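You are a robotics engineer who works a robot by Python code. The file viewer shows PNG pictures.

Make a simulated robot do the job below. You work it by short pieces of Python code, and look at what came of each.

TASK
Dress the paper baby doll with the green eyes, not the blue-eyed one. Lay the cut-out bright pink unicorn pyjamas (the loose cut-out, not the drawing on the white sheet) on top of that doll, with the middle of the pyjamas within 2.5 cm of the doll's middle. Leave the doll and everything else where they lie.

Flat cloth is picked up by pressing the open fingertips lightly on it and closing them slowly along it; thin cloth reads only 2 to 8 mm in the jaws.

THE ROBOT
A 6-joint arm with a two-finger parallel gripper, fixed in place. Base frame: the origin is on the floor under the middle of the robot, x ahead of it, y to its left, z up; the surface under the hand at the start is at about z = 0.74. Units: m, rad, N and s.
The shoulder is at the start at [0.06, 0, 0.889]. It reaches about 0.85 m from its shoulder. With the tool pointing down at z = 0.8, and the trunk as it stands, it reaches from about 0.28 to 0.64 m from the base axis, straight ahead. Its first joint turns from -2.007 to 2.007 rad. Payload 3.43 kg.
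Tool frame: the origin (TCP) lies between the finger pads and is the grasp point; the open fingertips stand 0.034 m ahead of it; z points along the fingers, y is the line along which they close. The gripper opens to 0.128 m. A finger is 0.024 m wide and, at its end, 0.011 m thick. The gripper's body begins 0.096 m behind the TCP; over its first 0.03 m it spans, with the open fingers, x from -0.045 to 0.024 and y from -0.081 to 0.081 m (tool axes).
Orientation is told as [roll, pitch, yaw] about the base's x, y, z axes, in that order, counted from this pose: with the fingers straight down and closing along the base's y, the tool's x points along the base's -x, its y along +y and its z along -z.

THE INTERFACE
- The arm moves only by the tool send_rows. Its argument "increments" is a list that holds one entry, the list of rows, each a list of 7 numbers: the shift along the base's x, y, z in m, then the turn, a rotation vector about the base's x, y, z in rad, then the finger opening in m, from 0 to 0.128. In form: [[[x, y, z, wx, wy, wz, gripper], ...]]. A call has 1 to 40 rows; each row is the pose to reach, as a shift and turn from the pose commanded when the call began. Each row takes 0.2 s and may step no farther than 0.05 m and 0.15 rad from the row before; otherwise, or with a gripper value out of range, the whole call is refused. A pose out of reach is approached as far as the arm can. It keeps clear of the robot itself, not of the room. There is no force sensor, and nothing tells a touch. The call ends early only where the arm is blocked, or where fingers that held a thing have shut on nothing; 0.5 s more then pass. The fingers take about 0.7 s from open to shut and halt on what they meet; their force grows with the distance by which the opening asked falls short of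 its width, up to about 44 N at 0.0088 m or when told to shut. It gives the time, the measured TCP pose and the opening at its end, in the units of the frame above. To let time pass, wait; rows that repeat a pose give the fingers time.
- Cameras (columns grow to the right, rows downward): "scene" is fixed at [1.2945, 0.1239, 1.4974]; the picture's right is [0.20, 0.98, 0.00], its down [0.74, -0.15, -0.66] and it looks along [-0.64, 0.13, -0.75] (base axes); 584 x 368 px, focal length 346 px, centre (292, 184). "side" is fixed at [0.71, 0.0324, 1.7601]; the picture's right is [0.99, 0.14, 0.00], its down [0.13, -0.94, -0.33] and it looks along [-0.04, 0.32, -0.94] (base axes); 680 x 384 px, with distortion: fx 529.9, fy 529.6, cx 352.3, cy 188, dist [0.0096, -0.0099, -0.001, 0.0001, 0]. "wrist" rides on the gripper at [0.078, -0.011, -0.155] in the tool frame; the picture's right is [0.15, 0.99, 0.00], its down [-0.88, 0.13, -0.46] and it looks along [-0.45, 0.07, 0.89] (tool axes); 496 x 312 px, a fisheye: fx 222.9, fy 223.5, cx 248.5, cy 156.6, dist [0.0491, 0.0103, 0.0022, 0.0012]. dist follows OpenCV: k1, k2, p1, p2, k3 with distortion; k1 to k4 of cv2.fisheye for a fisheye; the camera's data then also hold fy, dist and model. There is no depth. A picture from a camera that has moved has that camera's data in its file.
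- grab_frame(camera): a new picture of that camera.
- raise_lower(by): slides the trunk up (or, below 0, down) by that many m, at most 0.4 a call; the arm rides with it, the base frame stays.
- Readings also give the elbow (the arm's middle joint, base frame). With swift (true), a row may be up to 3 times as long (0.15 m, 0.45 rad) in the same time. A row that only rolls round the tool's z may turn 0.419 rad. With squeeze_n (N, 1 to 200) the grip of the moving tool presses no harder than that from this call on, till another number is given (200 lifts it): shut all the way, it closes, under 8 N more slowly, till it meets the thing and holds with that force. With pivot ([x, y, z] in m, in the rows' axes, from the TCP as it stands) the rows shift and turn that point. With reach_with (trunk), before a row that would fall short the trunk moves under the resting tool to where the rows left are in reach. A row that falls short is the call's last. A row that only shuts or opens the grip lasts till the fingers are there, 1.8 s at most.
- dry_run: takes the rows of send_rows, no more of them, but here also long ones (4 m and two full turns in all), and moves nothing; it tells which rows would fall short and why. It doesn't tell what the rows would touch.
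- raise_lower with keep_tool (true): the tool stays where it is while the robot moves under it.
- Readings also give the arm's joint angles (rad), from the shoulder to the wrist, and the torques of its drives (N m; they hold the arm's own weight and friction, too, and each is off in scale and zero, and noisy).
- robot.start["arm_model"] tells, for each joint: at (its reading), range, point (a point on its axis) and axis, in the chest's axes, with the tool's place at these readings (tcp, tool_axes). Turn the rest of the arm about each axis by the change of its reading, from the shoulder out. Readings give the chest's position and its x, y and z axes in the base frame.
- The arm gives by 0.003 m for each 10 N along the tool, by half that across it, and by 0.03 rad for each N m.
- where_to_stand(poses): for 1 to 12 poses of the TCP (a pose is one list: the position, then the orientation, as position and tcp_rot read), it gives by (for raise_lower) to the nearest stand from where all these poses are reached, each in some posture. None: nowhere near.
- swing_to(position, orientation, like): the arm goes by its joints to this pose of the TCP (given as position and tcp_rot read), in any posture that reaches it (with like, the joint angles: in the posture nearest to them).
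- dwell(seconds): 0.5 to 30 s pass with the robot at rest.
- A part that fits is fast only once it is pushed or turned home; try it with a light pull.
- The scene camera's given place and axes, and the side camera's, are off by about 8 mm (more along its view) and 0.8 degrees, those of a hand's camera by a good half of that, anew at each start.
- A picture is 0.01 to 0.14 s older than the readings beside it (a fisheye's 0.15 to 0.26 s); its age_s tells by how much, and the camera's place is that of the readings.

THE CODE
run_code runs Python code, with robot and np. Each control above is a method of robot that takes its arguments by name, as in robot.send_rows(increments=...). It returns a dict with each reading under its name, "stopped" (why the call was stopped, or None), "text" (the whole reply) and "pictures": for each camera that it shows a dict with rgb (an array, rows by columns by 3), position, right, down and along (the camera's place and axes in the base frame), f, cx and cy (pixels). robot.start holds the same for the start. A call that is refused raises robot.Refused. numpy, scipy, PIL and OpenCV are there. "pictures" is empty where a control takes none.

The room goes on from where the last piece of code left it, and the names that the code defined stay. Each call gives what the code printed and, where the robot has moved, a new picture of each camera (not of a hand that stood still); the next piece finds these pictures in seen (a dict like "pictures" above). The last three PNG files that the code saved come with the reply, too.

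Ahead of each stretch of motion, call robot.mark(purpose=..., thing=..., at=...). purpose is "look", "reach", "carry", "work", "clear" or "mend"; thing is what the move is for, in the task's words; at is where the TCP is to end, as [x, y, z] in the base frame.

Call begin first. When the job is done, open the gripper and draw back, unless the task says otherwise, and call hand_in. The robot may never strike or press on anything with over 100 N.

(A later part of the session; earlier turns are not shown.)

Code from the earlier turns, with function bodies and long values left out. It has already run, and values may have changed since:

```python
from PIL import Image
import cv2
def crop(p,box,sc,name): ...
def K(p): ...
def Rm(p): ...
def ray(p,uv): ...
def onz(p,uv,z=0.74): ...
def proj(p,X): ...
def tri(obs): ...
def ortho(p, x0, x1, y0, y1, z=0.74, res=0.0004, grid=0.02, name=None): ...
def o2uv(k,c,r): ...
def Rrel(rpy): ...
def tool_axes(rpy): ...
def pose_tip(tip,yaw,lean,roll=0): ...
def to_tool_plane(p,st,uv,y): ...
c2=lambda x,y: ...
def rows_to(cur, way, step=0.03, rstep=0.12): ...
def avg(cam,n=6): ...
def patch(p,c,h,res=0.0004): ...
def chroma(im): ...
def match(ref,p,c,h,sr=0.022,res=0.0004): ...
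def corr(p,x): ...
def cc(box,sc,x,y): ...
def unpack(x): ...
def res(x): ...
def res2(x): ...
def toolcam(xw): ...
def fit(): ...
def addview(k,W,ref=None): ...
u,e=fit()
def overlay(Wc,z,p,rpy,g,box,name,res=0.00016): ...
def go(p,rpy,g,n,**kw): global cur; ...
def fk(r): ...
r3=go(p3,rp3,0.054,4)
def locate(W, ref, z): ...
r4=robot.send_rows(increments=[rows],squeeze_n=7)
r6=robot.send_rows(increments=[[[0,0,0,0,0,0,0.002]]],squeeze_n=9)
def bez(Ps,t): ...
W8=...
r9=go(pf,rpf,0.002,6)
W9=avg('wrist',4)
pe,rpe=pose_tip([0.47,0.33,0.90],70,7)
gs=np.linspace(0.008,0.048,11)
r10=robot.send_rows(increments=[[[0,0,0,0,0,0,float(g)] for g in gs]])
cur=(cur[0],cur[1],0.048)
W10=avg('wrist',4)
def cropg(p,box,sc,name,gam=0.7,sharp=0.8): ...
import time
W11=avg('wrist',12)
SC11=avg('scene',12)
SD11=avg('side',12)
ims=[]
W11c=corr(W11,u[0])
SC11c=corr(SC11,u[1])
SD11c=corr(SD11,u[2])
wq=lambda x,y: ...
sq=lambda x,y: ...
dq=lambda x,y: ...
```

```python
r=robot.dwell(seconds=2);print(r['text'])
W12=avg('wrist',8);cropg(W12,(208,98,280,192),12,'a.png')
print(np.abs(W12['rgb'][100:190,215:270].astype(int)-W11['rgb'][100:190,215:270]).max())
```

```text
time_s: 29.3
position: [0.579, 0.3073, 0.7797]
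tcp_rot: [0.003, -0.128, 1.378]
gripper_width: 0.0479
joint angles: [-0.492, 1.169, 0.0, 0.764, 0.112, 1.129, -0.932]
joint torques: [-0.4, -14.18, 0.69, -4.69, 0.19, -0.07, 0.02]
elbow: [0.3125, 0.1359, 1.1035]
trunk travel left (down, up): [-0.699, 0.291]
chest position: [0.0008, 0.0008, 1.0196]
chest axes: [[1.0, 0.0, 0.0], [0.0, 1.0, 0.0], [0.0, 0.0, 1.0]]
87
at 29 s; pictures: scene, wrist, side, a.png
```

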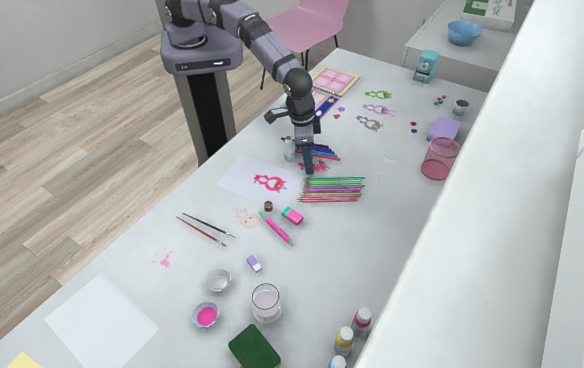

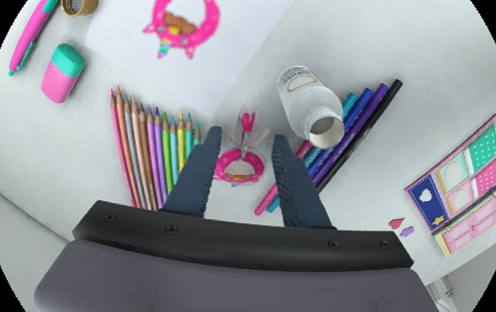

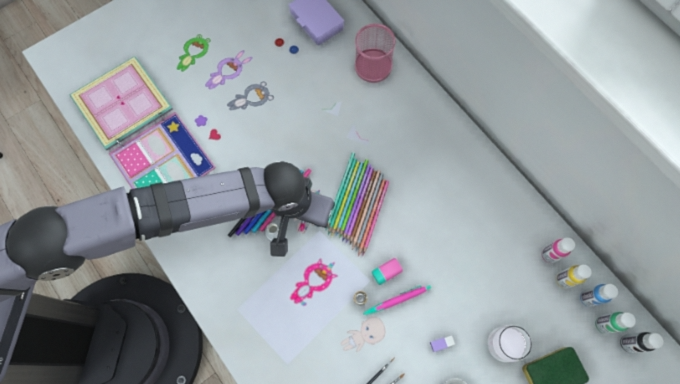

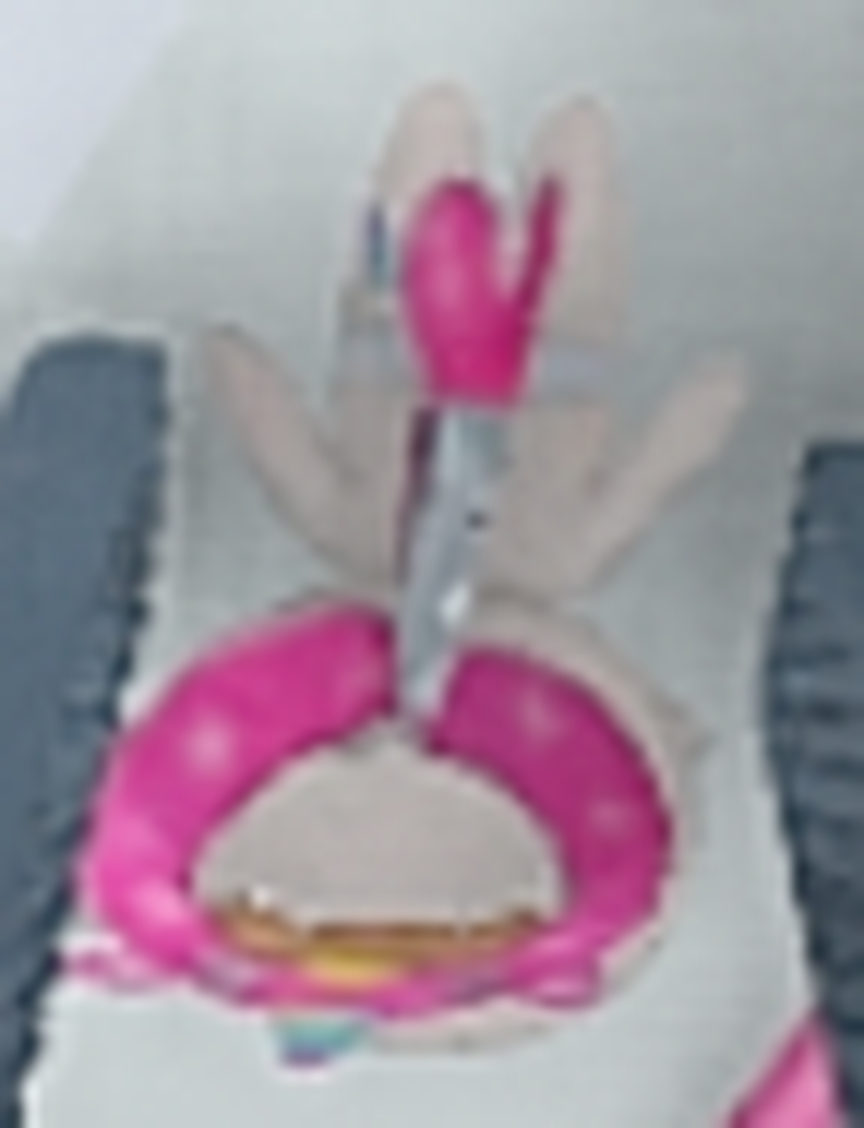

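```python
def wcam(W,c=None):
    c=c or cur;T=toolcam(u[0]);A=tool_axes(c[1]);q=dict(W);q['position']=c[0]+A@T['position'];q['right'],q['down'],q['along']=(A@Rm(T)).T;return q
Q=wcam(W12);ZT=0.7395
for n,(x,y,h) in {'apex':(420,725,0.017),'belly start':(475,405,0.017),'hole L':(190,880,0.016),'hole R':(565,900,0.016),'out L':(80,870,0.008),'out R':(672,850,0.008),'notch L':(380,610,0.006),'notch R':(470,650,0.006),'horn':(305,1060,0.001),'dollhandL':(210,330,0.001),'dollhandR':(745,365,0.001)}.items():
    print(n,np.round(onz(Q,cc((208,98),12,x,y),ZT+h)[0],4))
print(fk(r3),fk(r4),fk(r6),fk(r9),fk(r10))
for lean in(7,8,9):
    p,rp=pose_tip([0.588,0.335,0.7455],78,lean)
    print(lean,np.linalg.norm(p-0.251*tool_axes(rp)[:,2]-[0.06,0,1.019]),robot.dry_run(increments=[rows_to(cur,[(p,rp,0.02,3)])])['text'])
p,rp=pose_tip([0.588,0.335,0.7455],78,8)
overlay(Q,ZT+0.011,p,rp,0.012,(0.53,0.65,0.265,0.39),'a.png',res=0.00014)
```

```text
apex [0.5834 0.3222 0.7565]
belly start [0.5778 0.295  0.7565]
hole L [0.603  0.3372 0.7555]
hole R [0.5729 0.3403 0.7555]
out L [0.6138 0.342  0.7475]
out R [0.564  0.3416 0.7475]
notch L [0.5868 0.3186 0.7455]
notch R [0.5798 0.3226 0.7455]
horn [0.5977 0.3699 0.7405]
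dollhandL [0.5985 0.2959 0.7405]
dollhandR [0.5576 0.3006 0.7405]
[0.46224903 0.47873691 0.77561225] [0.45967702 0.47822    0.77488183] [0.45996896 0.4781032  0.77596388] [0.57963192 0.30723743 0.77957743] [0.58044915 0.30806752 0.78004821]
7 0.6015937996432902 every row is in reach
8 0.5982938599576301 every row is in reach
9 0.5950240178108857 every row is in reach
at 29 s; pictures: scene, wrist, side, a.png
```

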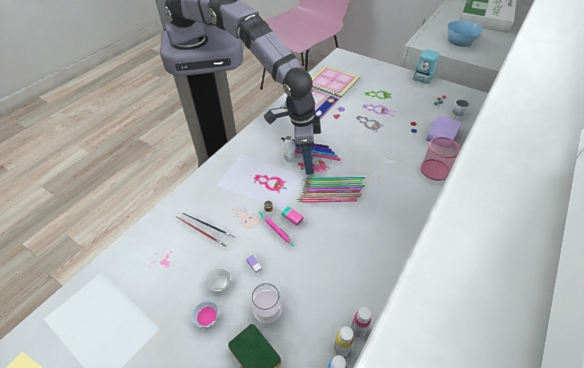

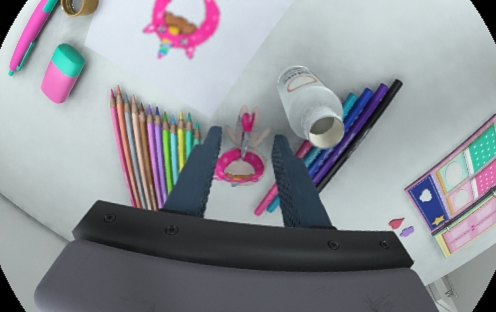

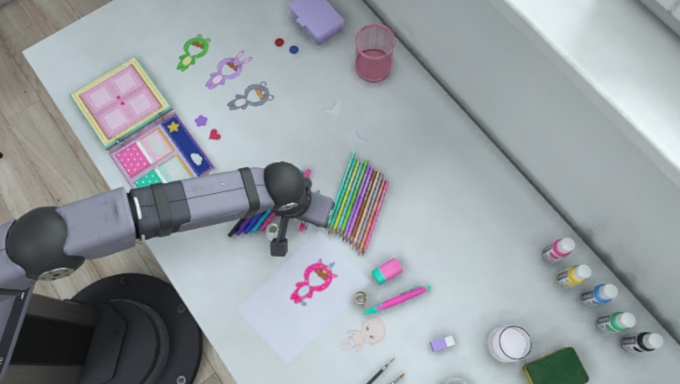

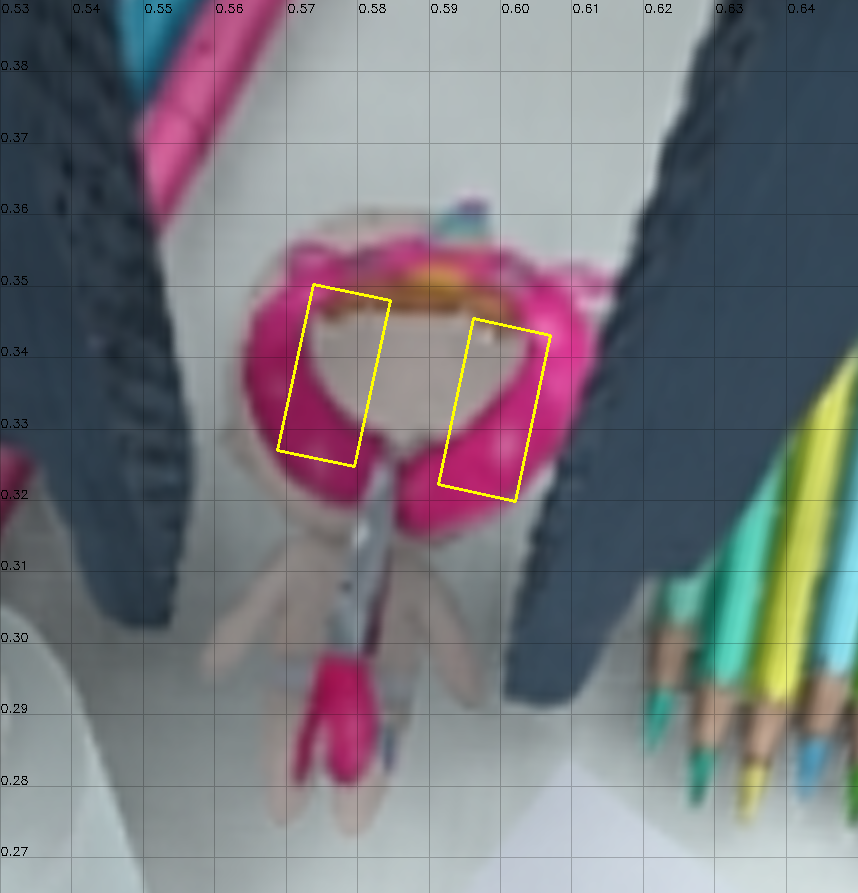

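```python
pm2,rm2=pose_tip([0.586,0.331,0.746],78,8)
robot.mark(purpose='mend',thing='cut-out bright pink unicorn pyjamas',at=[float(v) for v in pm2])
way=[]
for tip,yw,ln,g in [([0.579,0.311,0.753],79,7,0.048),([0.5795,0.3125,0.762],79,7.2,0.048),([0.581,0.317,0.767],78.7,7.5,0.040),([0.5835,0.324,0.768],78.3,7.8,0.026),([0.5855,0.3295,0.767],78,8,0.014),([0.586,0.331,0.764],78,8,0.014)]:
    p,rp=pose_tip(tip,yw,ln);way.append((p,rp,g,1))
rows=rows_to(cur,way)
d=robot.dry_run(increments=[rows]);print(d['text'])
if 'every row' in d['text']:
    r13=robot.send_rows(increments=[rows]);print(r13['text']);cur=way[-1][:3]
    W13=avg('wrist',6);cropg(W13,(208,80,288,174),11,'a.png')
    SC13=avg('scene',8);cropg(SC13,(290,148,338,184),20,'b.png',1)
    SD13=avg('side',8);cropg(SD13,(282,200,326,240),20,'c.png',1)
```

```text
every row is in reach
time_s: 31.6
position: [0.5861, 0.3251, 0.7978]
tcp_rot: [-0.005, -0.143, 1.363]
gripper_width: 0.0269
joint angles: [-0.511, 1.227, 0.0, 0.593, 0.112, 1.227, -0.885]
joint torques: [-0.46, -15.09, 0.28, -4.64, 0.12, -0.19, 0.06]
elbow: [0.3154, 0.1404, 1.0873]
joints allow a turn about the tool's z of: [3.84, -2.094]
trunk travel left (down, up): [-0.699, 0.291]
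chest position: [0.0008, 0.0008, 1.0196]
chest axes: [[1.0, 0.0, 0.0], [0.0, 1.0, 0.0], [0.0, 0.0, 1.0]]
at 32 s; pictures: scene, wrist, side, a.png, b.png, c.png
```

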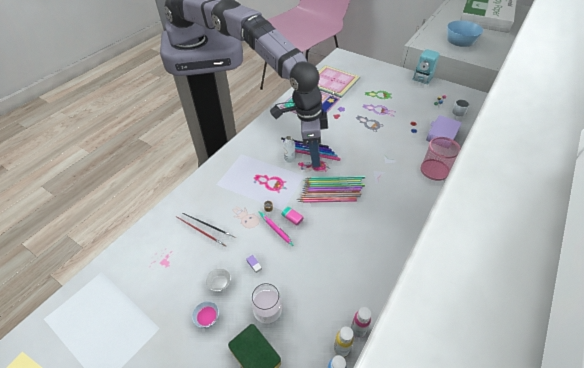

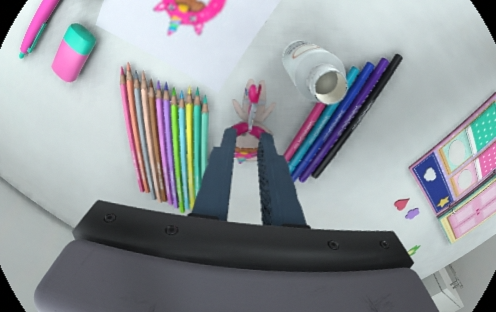

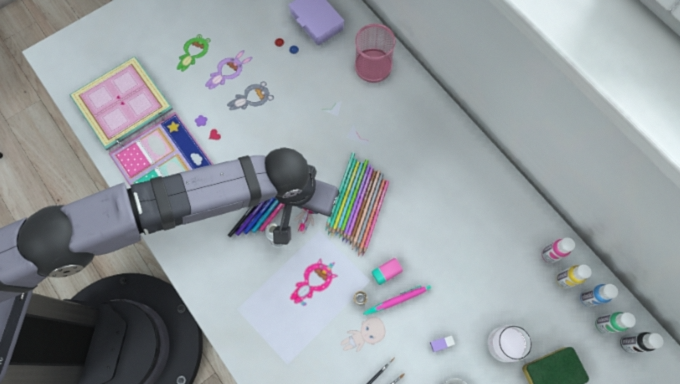

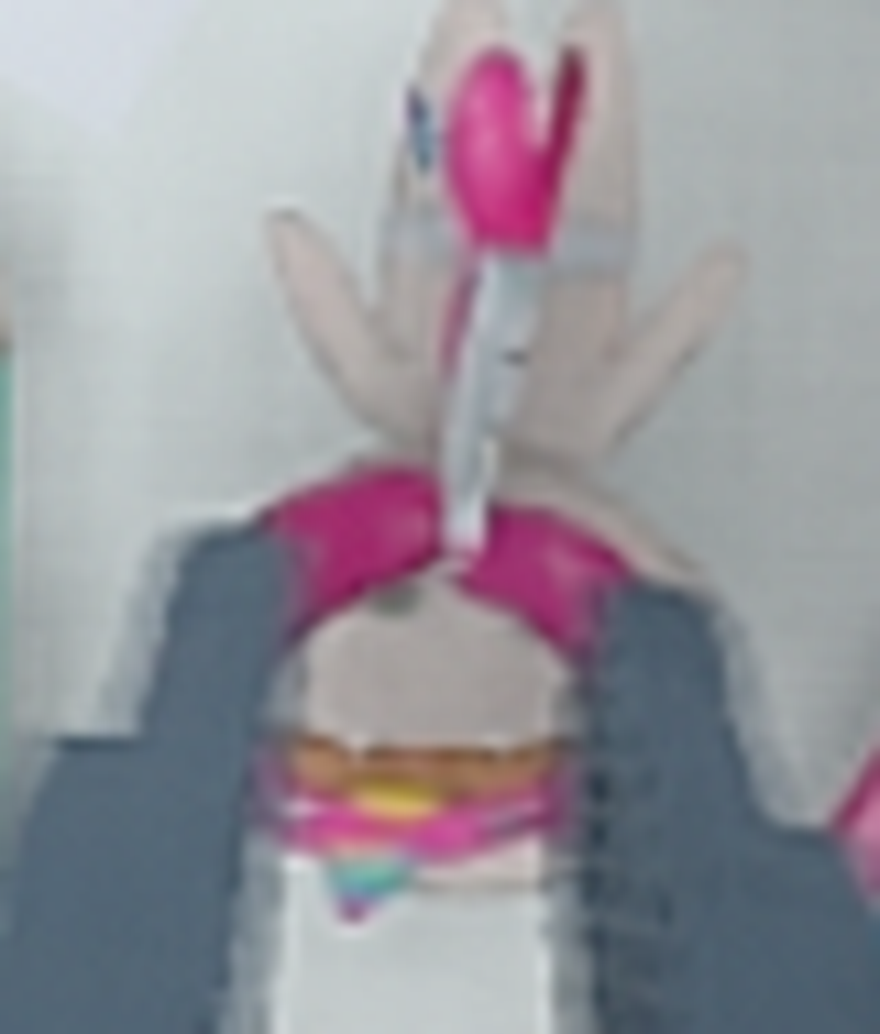

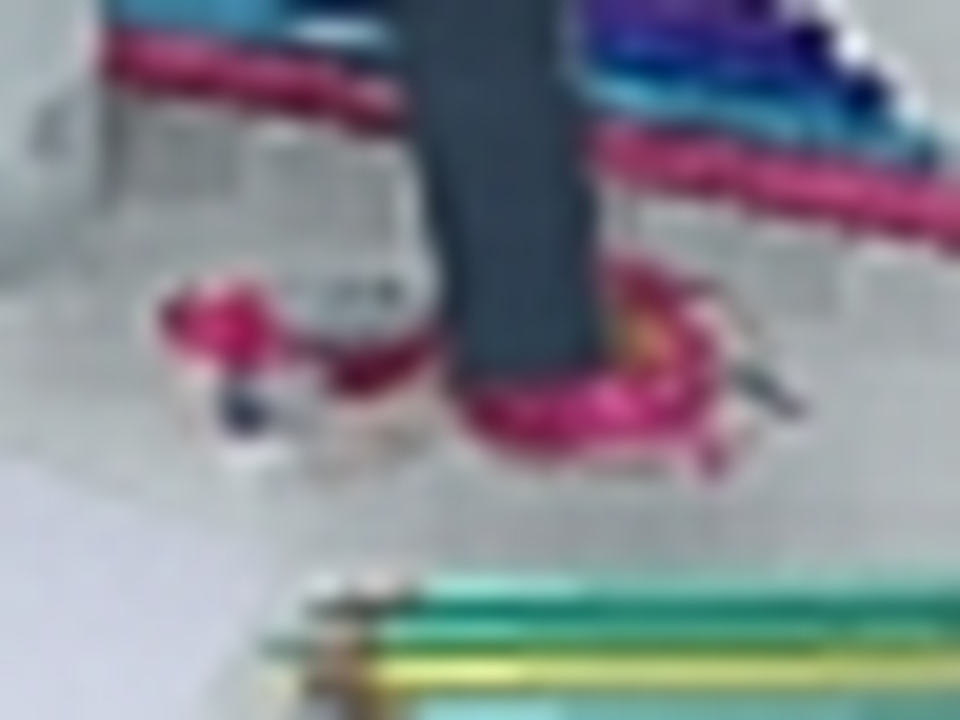

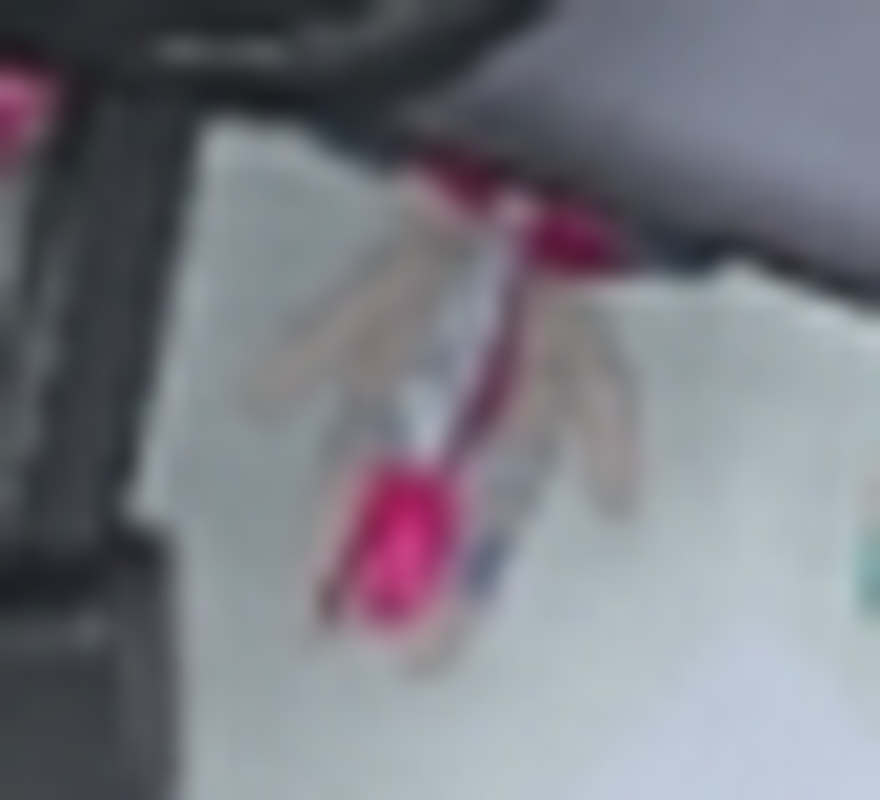

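```python
cropg(seen['wrist'],(208,80,288,174),6,'c.png')
way=[]
for z,g in [(0.762,0.014),(0.7595,0.014),(0.757,0.014),(0.7545,0.0172),(0.752,0.0204),(0.750,0.0236),(0.748,0.0268),(0.7462,0.030)]:
    p,rp=pose_tip([0.5865,0.330,z],78,8);way.append((p,rp,g,1))
rows=rows_to(cur,way)
r14=robot.send_rows(increments=[rows],squeeze_n=200);print(r14['text']);cur=way[-1][:3];print(fk(r14))
avg('wrist',4)
W14=avg('wrist',6);cropg(W14,(208,80,288,184),10,'a.png')
SC14=avg('scene',8);cropg(SC14,(290,148,338,184),20,'b.png',1)
```

```text
time_s: 34.1
position: [0.5869, 0.3252, 0.7808]
tcp_rot: [-0.001, -0.144, 1.363]
gripper_width: 0.0305
joint angles: [-0.51, 1.253, 0.0, 0.6, 0.115, 1.194, -0.89]
joint torques: [-0.52, -13.83, 0.45, -5.0, 0.24, -0.18, -0.04]
elbow: [0.3151, 0.1417, 1.0797]
joints allow a turn about the tool's z of: [3.84, -2.094]
trunk travel left (down, up): [-0.699, 0.291]
chest position: [0.0007, 0.0007, 1.0196]
chest axes: [[1.0, 0.0, 0.0001], [0.0, 1.0, 0.0001], [-0.0001, -0.0001, 1.0]]
[0.58689463 0.32570243 0.78001287]
at 34 s; pictures: scene, wrist, side, c.png, a.png, b.png
```

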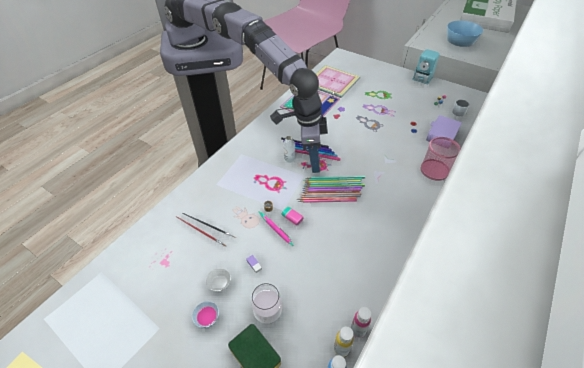

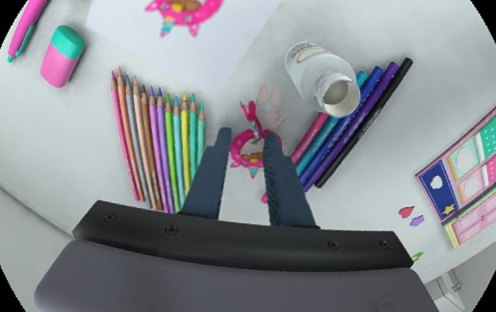

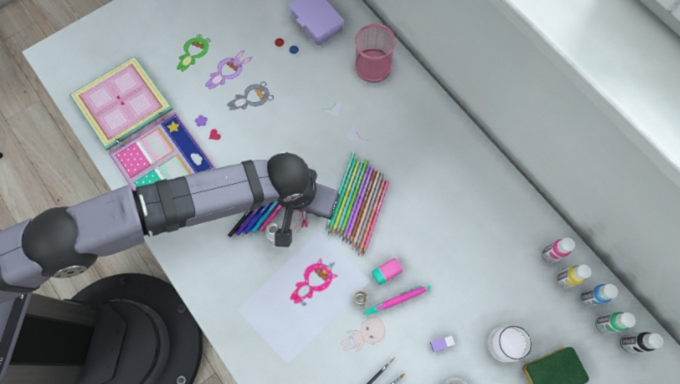

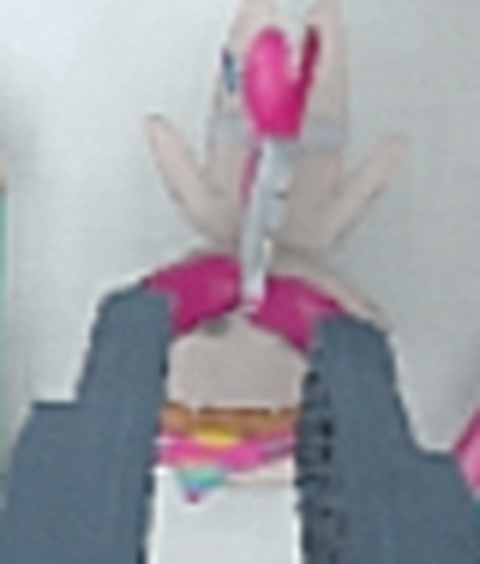

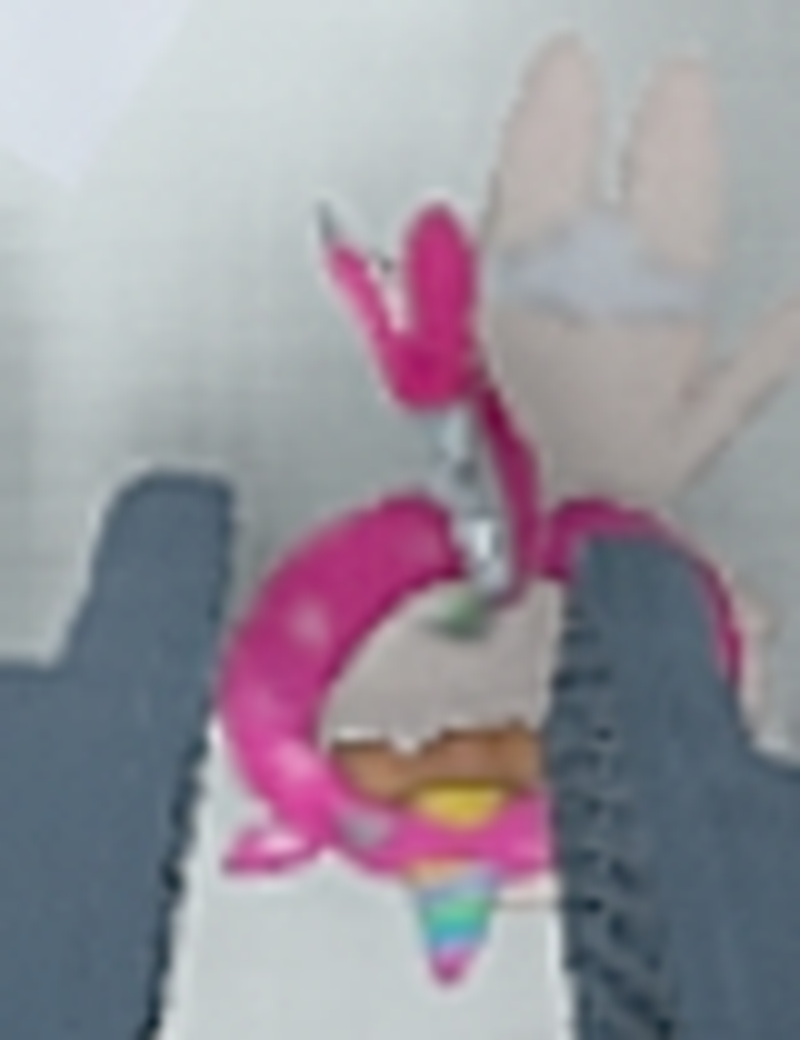

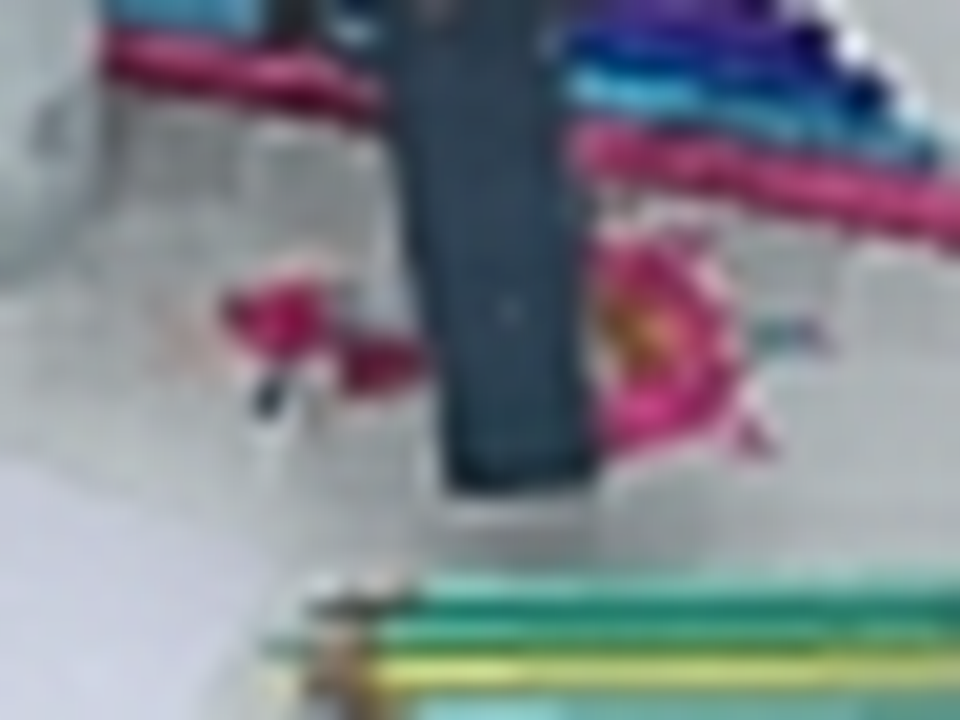

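```python
way=[]
for tip,g in [([0.5865,0.330,0.750],0.030),([0.5865,0.330,0.757],0.030),([0.586,0.330,0.764],0.030),([0.583,0.3305,0.768],0.024),([0.5795,0.331,0.768],0.019)]:
    p,rp=pose_tip(tip,78,7.5);way.append((p,rp,g,1))
robot.mark(purpose='mend',thing='cut-out bright pink unicorn pyjamas',at=[float(v) for v in pose_tip([0.5795,0.331,0.746],78,7.5)[0]])
r15=robot.send_rows(increments=[rows_to(cur,way)]);print(r15['text']);cur=way[-1][:3]
avg('wrist',4)
W15=avg('wrist',6);cropg(W15,(208,70,298,174),10,'a.png')
SC15=avg('scene',8);cropg(SC15,(290,144,338,180),20,'b.png',1)
SD15=avg('side',8);cropg(SD15,(280,198,324,238),20,'c.png',1)
```

```text
time_s: 35.6
position: [0.5782, 0.3273, 0.8004]
tcp_rot: [-0.001, -0.133, 1.364]
gripper_width: 0.0183
joint angles: [-0.522, 1.19, 0.0, 0.651, 0.106, 1.21, -0.874]
joint torques: [-0.73, -14.86, 0.33, -4.79, 0.24, -0.18, -0.1]
elbow: [0.3083, 0.1452, 1.0983]
joints allow a turn about the tool's z of: [3.84, -2.094]
trunk travel left (down, up): [-0.699, 0.291]
chest position: [0.0009, 0.0008, 1.0196]
chest axes: [[1.0, 0.0, -0.0001], [0.0, 1.0, 0.0], [0.0001, 0.0, 1.0]]
at 36 s; pictures: scene, wrist, side, a.png, b.png, c.png
```

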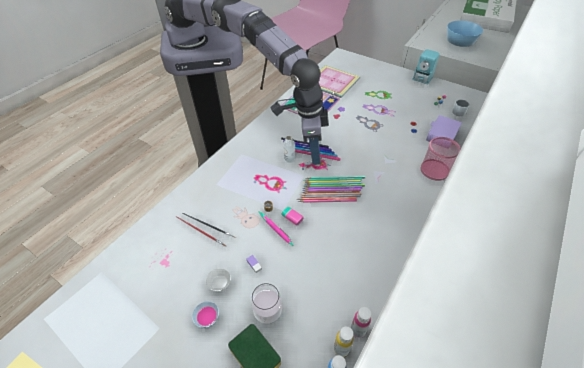

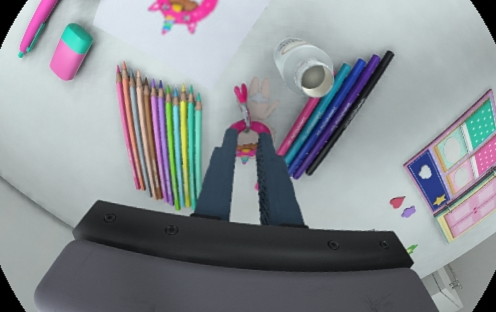

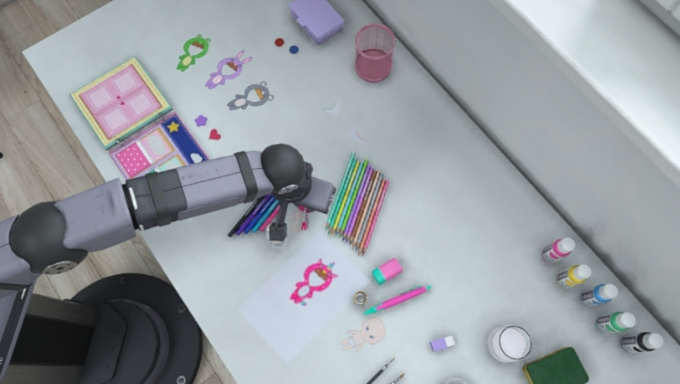

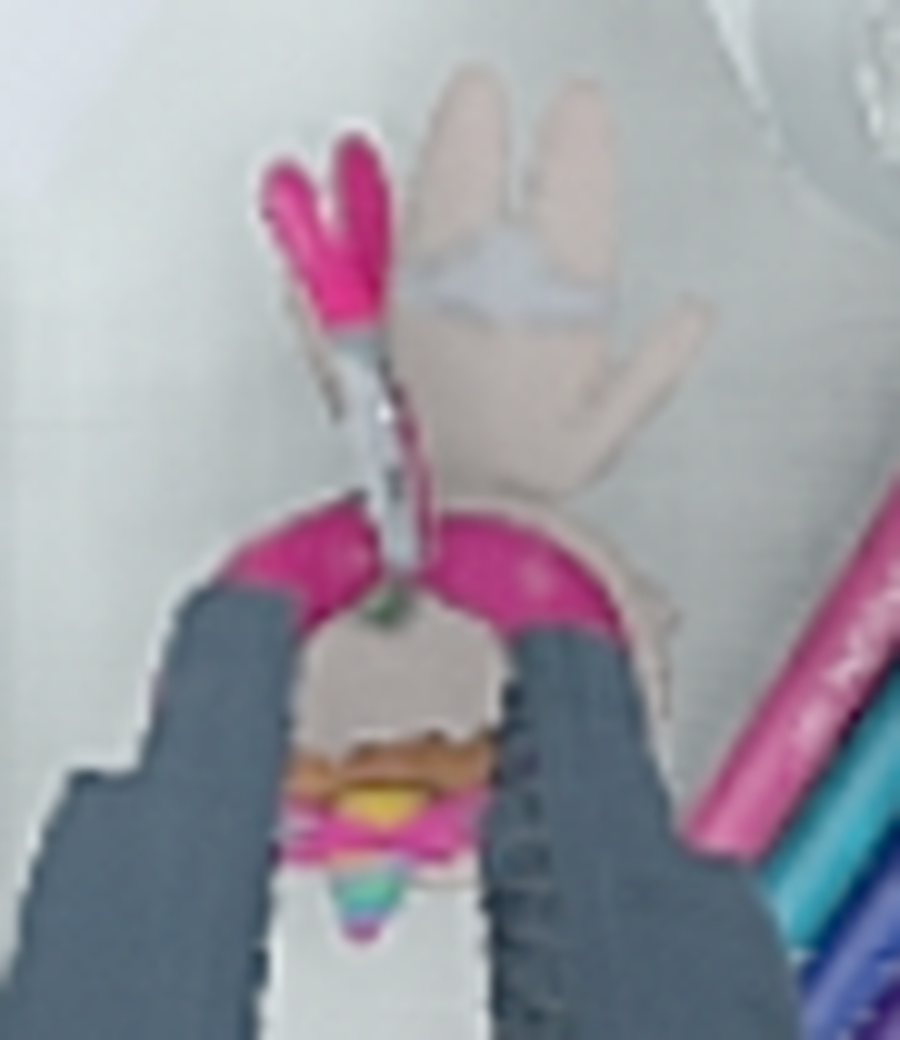

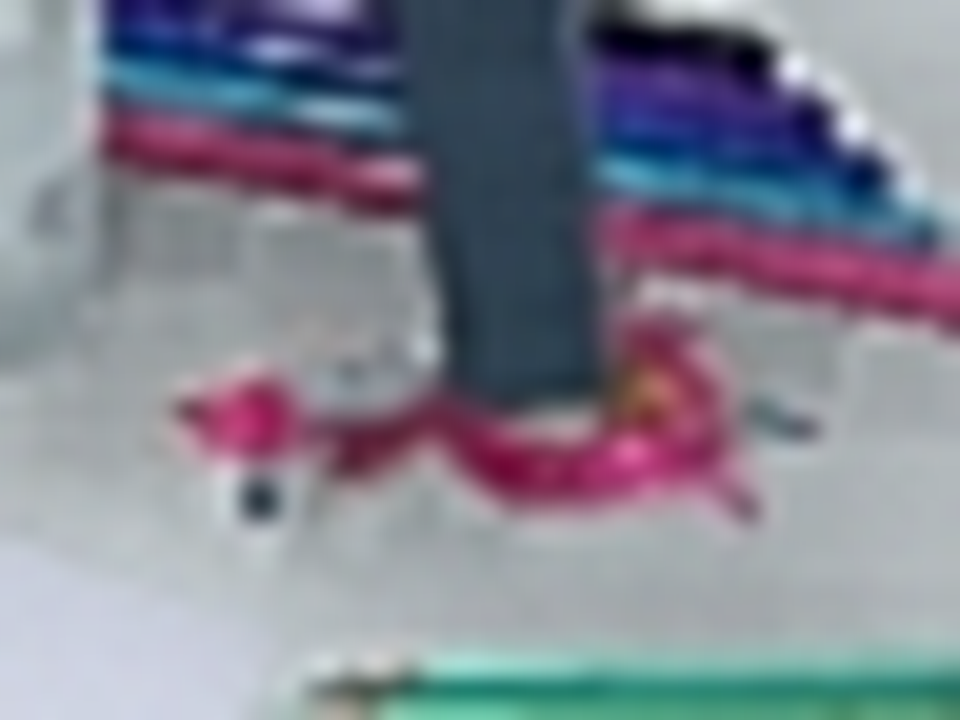

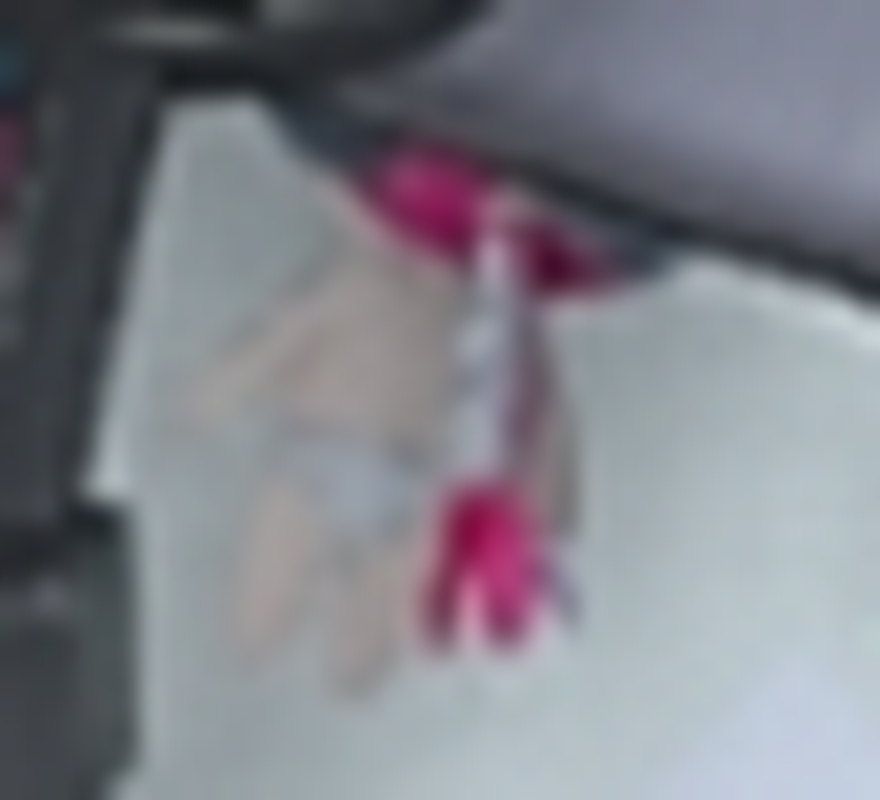

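```python
Q=wcam(W15)
for n,(x,y,h) in {'apex':(403,578,0.017),'belly start':(355,330,0.017),'bow':(385,803,0.011),'hole R':(505,690,0.014),'out L':(158,700,0.006),'out R':(632,660,0.006),'horn':(358,940,0.001),'dollhandR':(708,305,0.001),'dollcrotch':(518,225,0.001)}.items():
    print(n,np.round(onz(Q,cc((208,70),10,x,y),ZT+h)[0],4))
p,rp=pose_tip([0.5815,0.334,0.7455],88,8.5)
print(np.linalg.norm(p-0.251*tool_axes(rp)[:,2]-[0.06,0,1.019]))
overlay(Q,ZT+0.010,p,rp,0.018,(0.52,0.64,0.265,0.39),'a.png',res=0.00014)
overlay(Q,ZT+0.005,p,rp,0.032,(0.52,0.64,0.265,0.39),'b.png',res=0.00014)
```

```text
apex [0.5783 0.3226 0.7565]
belly start [0.581  0.2972 0.7565]
bow [0.5823 0.3517 0.7505]
hole R [0.5692 0.3371 0.7535]
out L [0.6056 0.3408 0.7455]
out R [0.556  0.3388 0.7455]
horn [0.5875 0.3766 0.7405]
dollhandR [0.5476 0.3024 0.7405]
dollcrotch [0.5657 0.2934 0.7405]
0.5964114990385574
at 36 s; pictures: a.png, b.png
```

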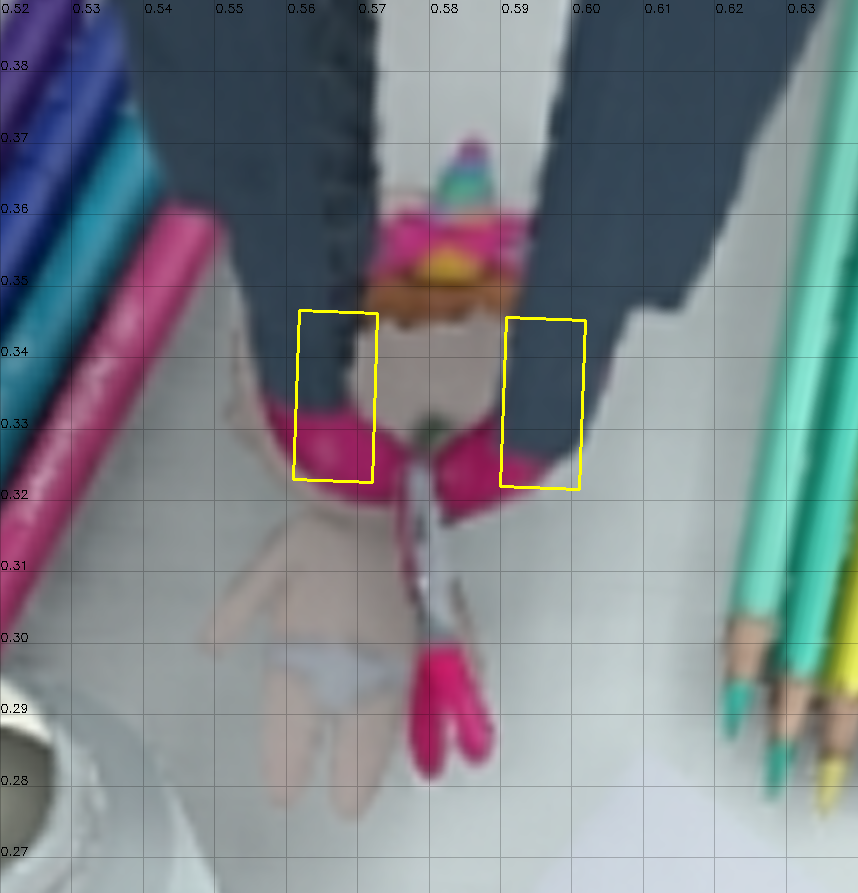

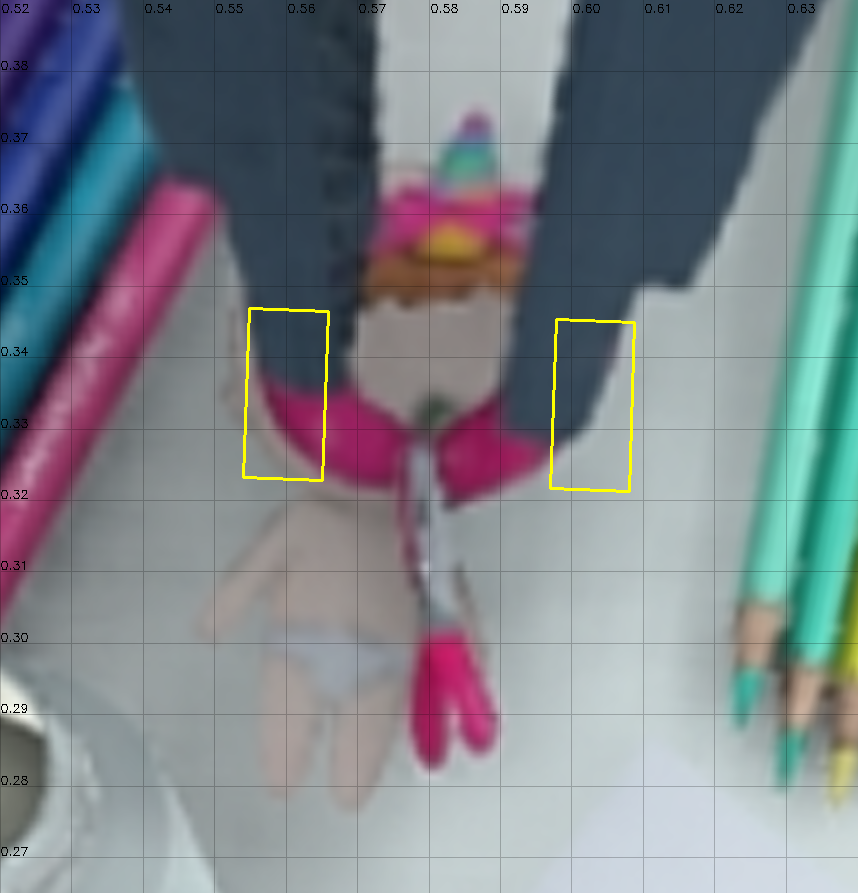

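```python
way=[]
for tip,yw,ln in [([0.580,0.334,0.7665],82,8),([0.5803,0.337,0.763],86,8.5),([0.5803,0.3372,0.759],86,8.5),([0.5803,0.3372,0.7555],86,8.5),([0.5803,0.3372,0.7525],86,8.5),([0.5803,0.3372,0.750],86,8.5),([0.5803,0.3372,0.7475],86,8.5),([0.5803,0.3372,0.7456],86,8.5)]:
    p,rp=pose_tip(tip,yw,ln);way.append((p,rp,0.015,1))
rows=rows_to(cur,way)
d=robot.dry_run(increments=[rows]);print(d['text'])
def look():
    avg('wrist',4)
    W=avg('wrist',6);cropg(W,(205,75,295,185),9,'a.png')
    SC=avg('scene',8);cropg(SC,(290,144,338,180),20,'b.png',1)
    SD=avg('side',8);cropg(SD,(280,198,324,238),20,'c.png',1)
    return W,SC,SD
if 'every row' in d['text']:
    r16=robot.send_rows(increments=[rows]);print(r16['text']);cur=way[-1][:3];print(fk(r16))
    L16=look()
```

```text
every row is in reach
time_s: 37.5
position: [0.5804, 0.3319, 0.7788]
tcp_rot: [-0.007, -0.154, 1.502]
gripper_width: 0.0151
joint angles: [-0.517, 1.257, 0.0, 0.595, 0.134, 1.203, -1.028]
joint torques: [-0.1, -14.27, -0.16, -4.69, 0.27, -0.13, 0.01]
elbow: [0.3146, 0.144, 1.0765]
joints allow a turn about the tool's z of: [4.014, -1.92]
trunk travel left (down, up): [-0.699, 0.291]
chest position: [0.0007, 0.0007, 1.0196]
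chest axes: [[1.0, 0.0, 0.0001], [0.0, 1.0, 0.0001], [-0.0001, -0.0001, 1.0]]
[0.58102357 0.3325263  0.77949436]
at 38 s; pictures: scene, wrist, side, a.png, b.png, c.png
```

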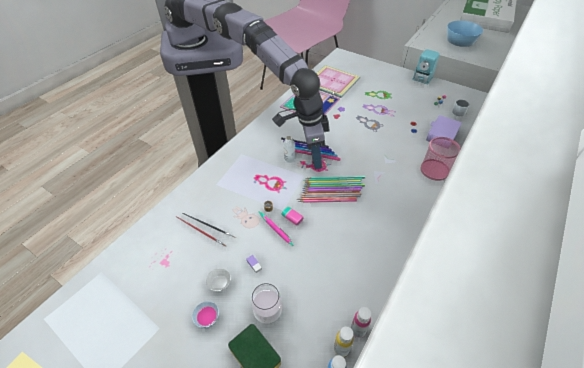

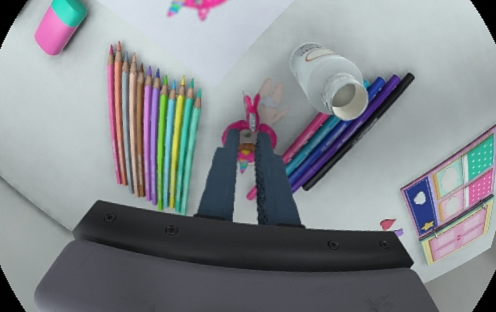

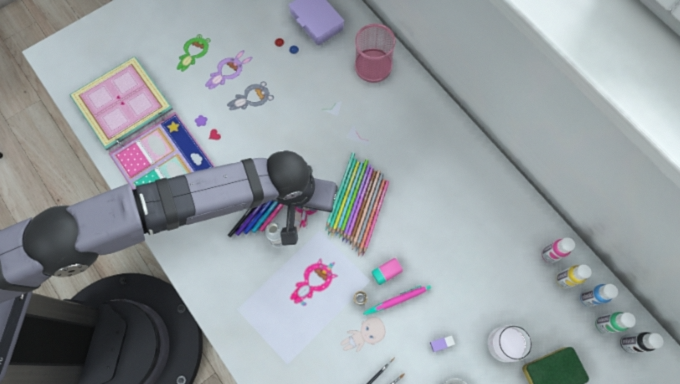

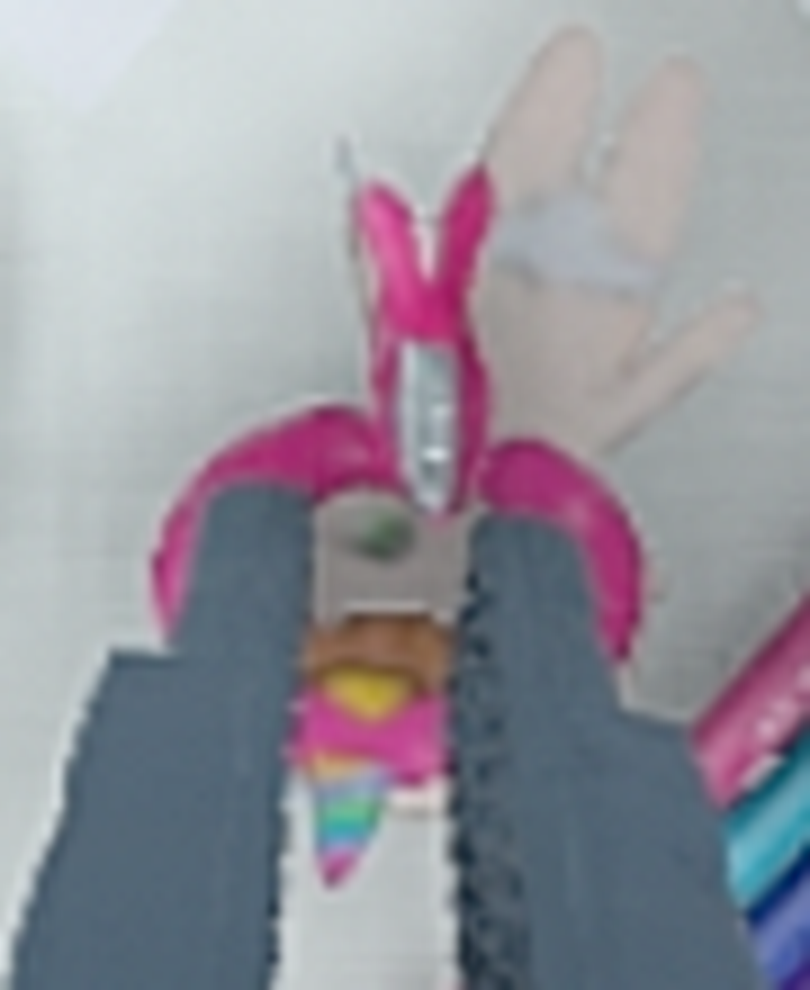

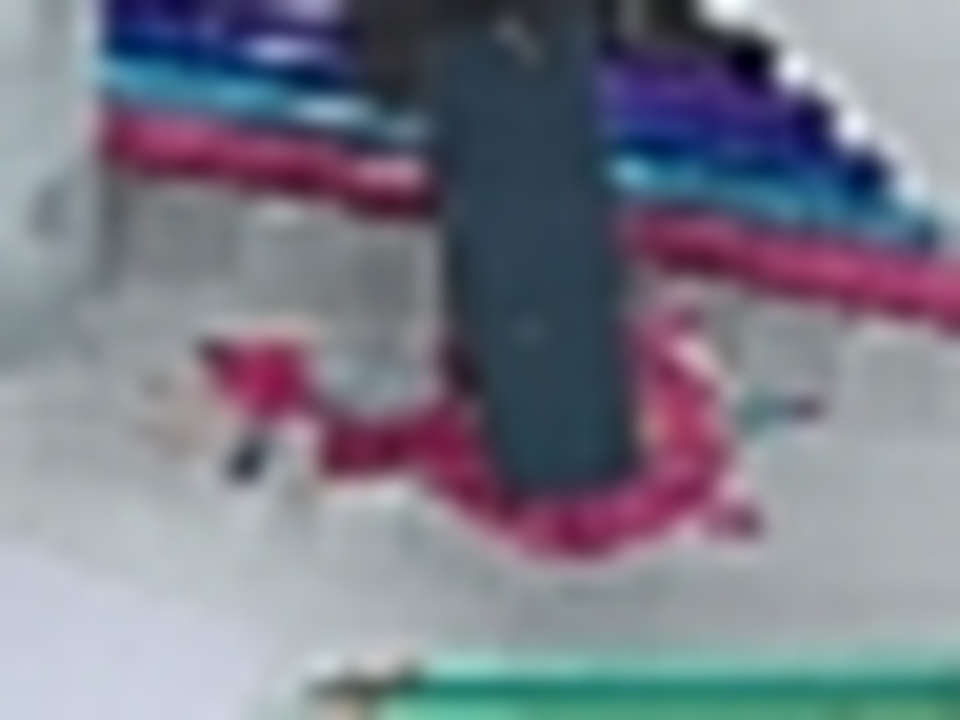

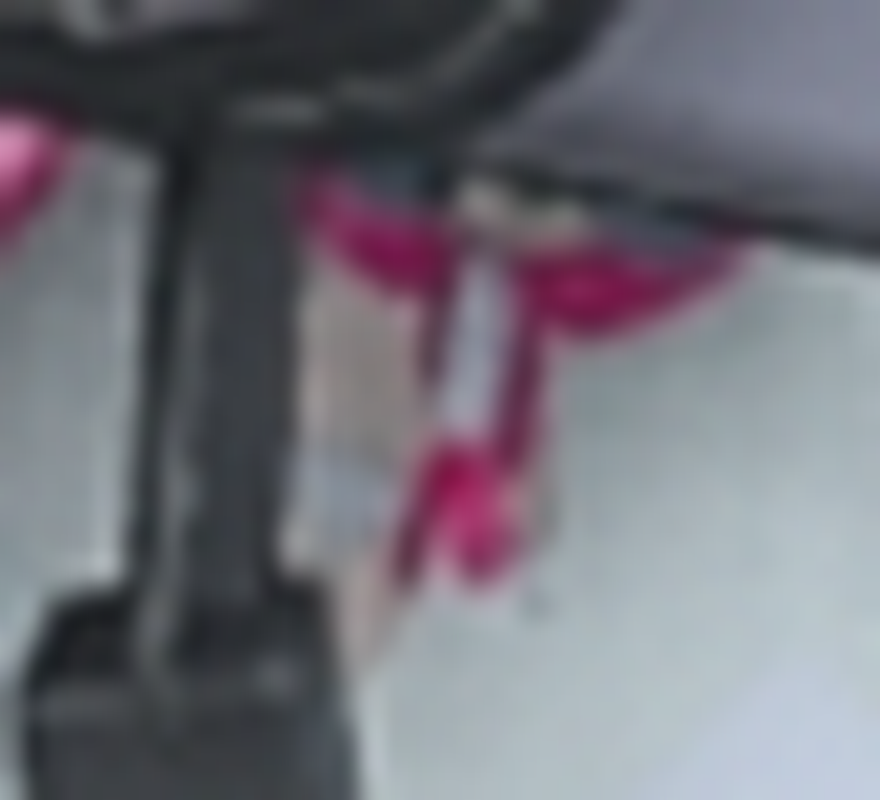

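```python
way=[]
for z,g in [(0.7452,0.015),(0.745,0.0183),(0.745,0.0216),(0.745,0.025)]:
    p,rp=pose_tip([0.5803,0.3372,z],86,8.5);way.append((p,rp,g,1))
r17=robot.send_rows(increments=[rows_to(cur,way)]);print(r17['text']);cur=way[-1][:3];print(fk(r17))
L17=look()
```

```text
time_s: 38.4
position: [0.5804, 0.332, 0.7769]
tcp_rot: [-0.007, -0.154, 1.502]
gripper_width: 0.025
joint angles: [-0.517, 1.258, 0.0, 0.597, 0.134, 1.199, -1.03]
joint torques: [-0.5, -14.16, -0.09, -4.28, 0.27, -0.13, -0.03]
elbow: [0.3146, 0.144, 1.0765]
joints allow a turn about the tool's z of: [4.014, -1.92]
trunk travel left (down, up): [-0.699, 0.291]
chest position: [0.0006, 0.0007, 1.0196]
chest axes: [[1.0, 0.0, 0.0002], [0.0, 1.0, 0.0001], [-0.0002, -0.0001, 1.0]]
[0.58108722 0.33256358 0.77831594]
at 38 s; pictures: scene, wrist, side, a.png, b.png, c.png
```

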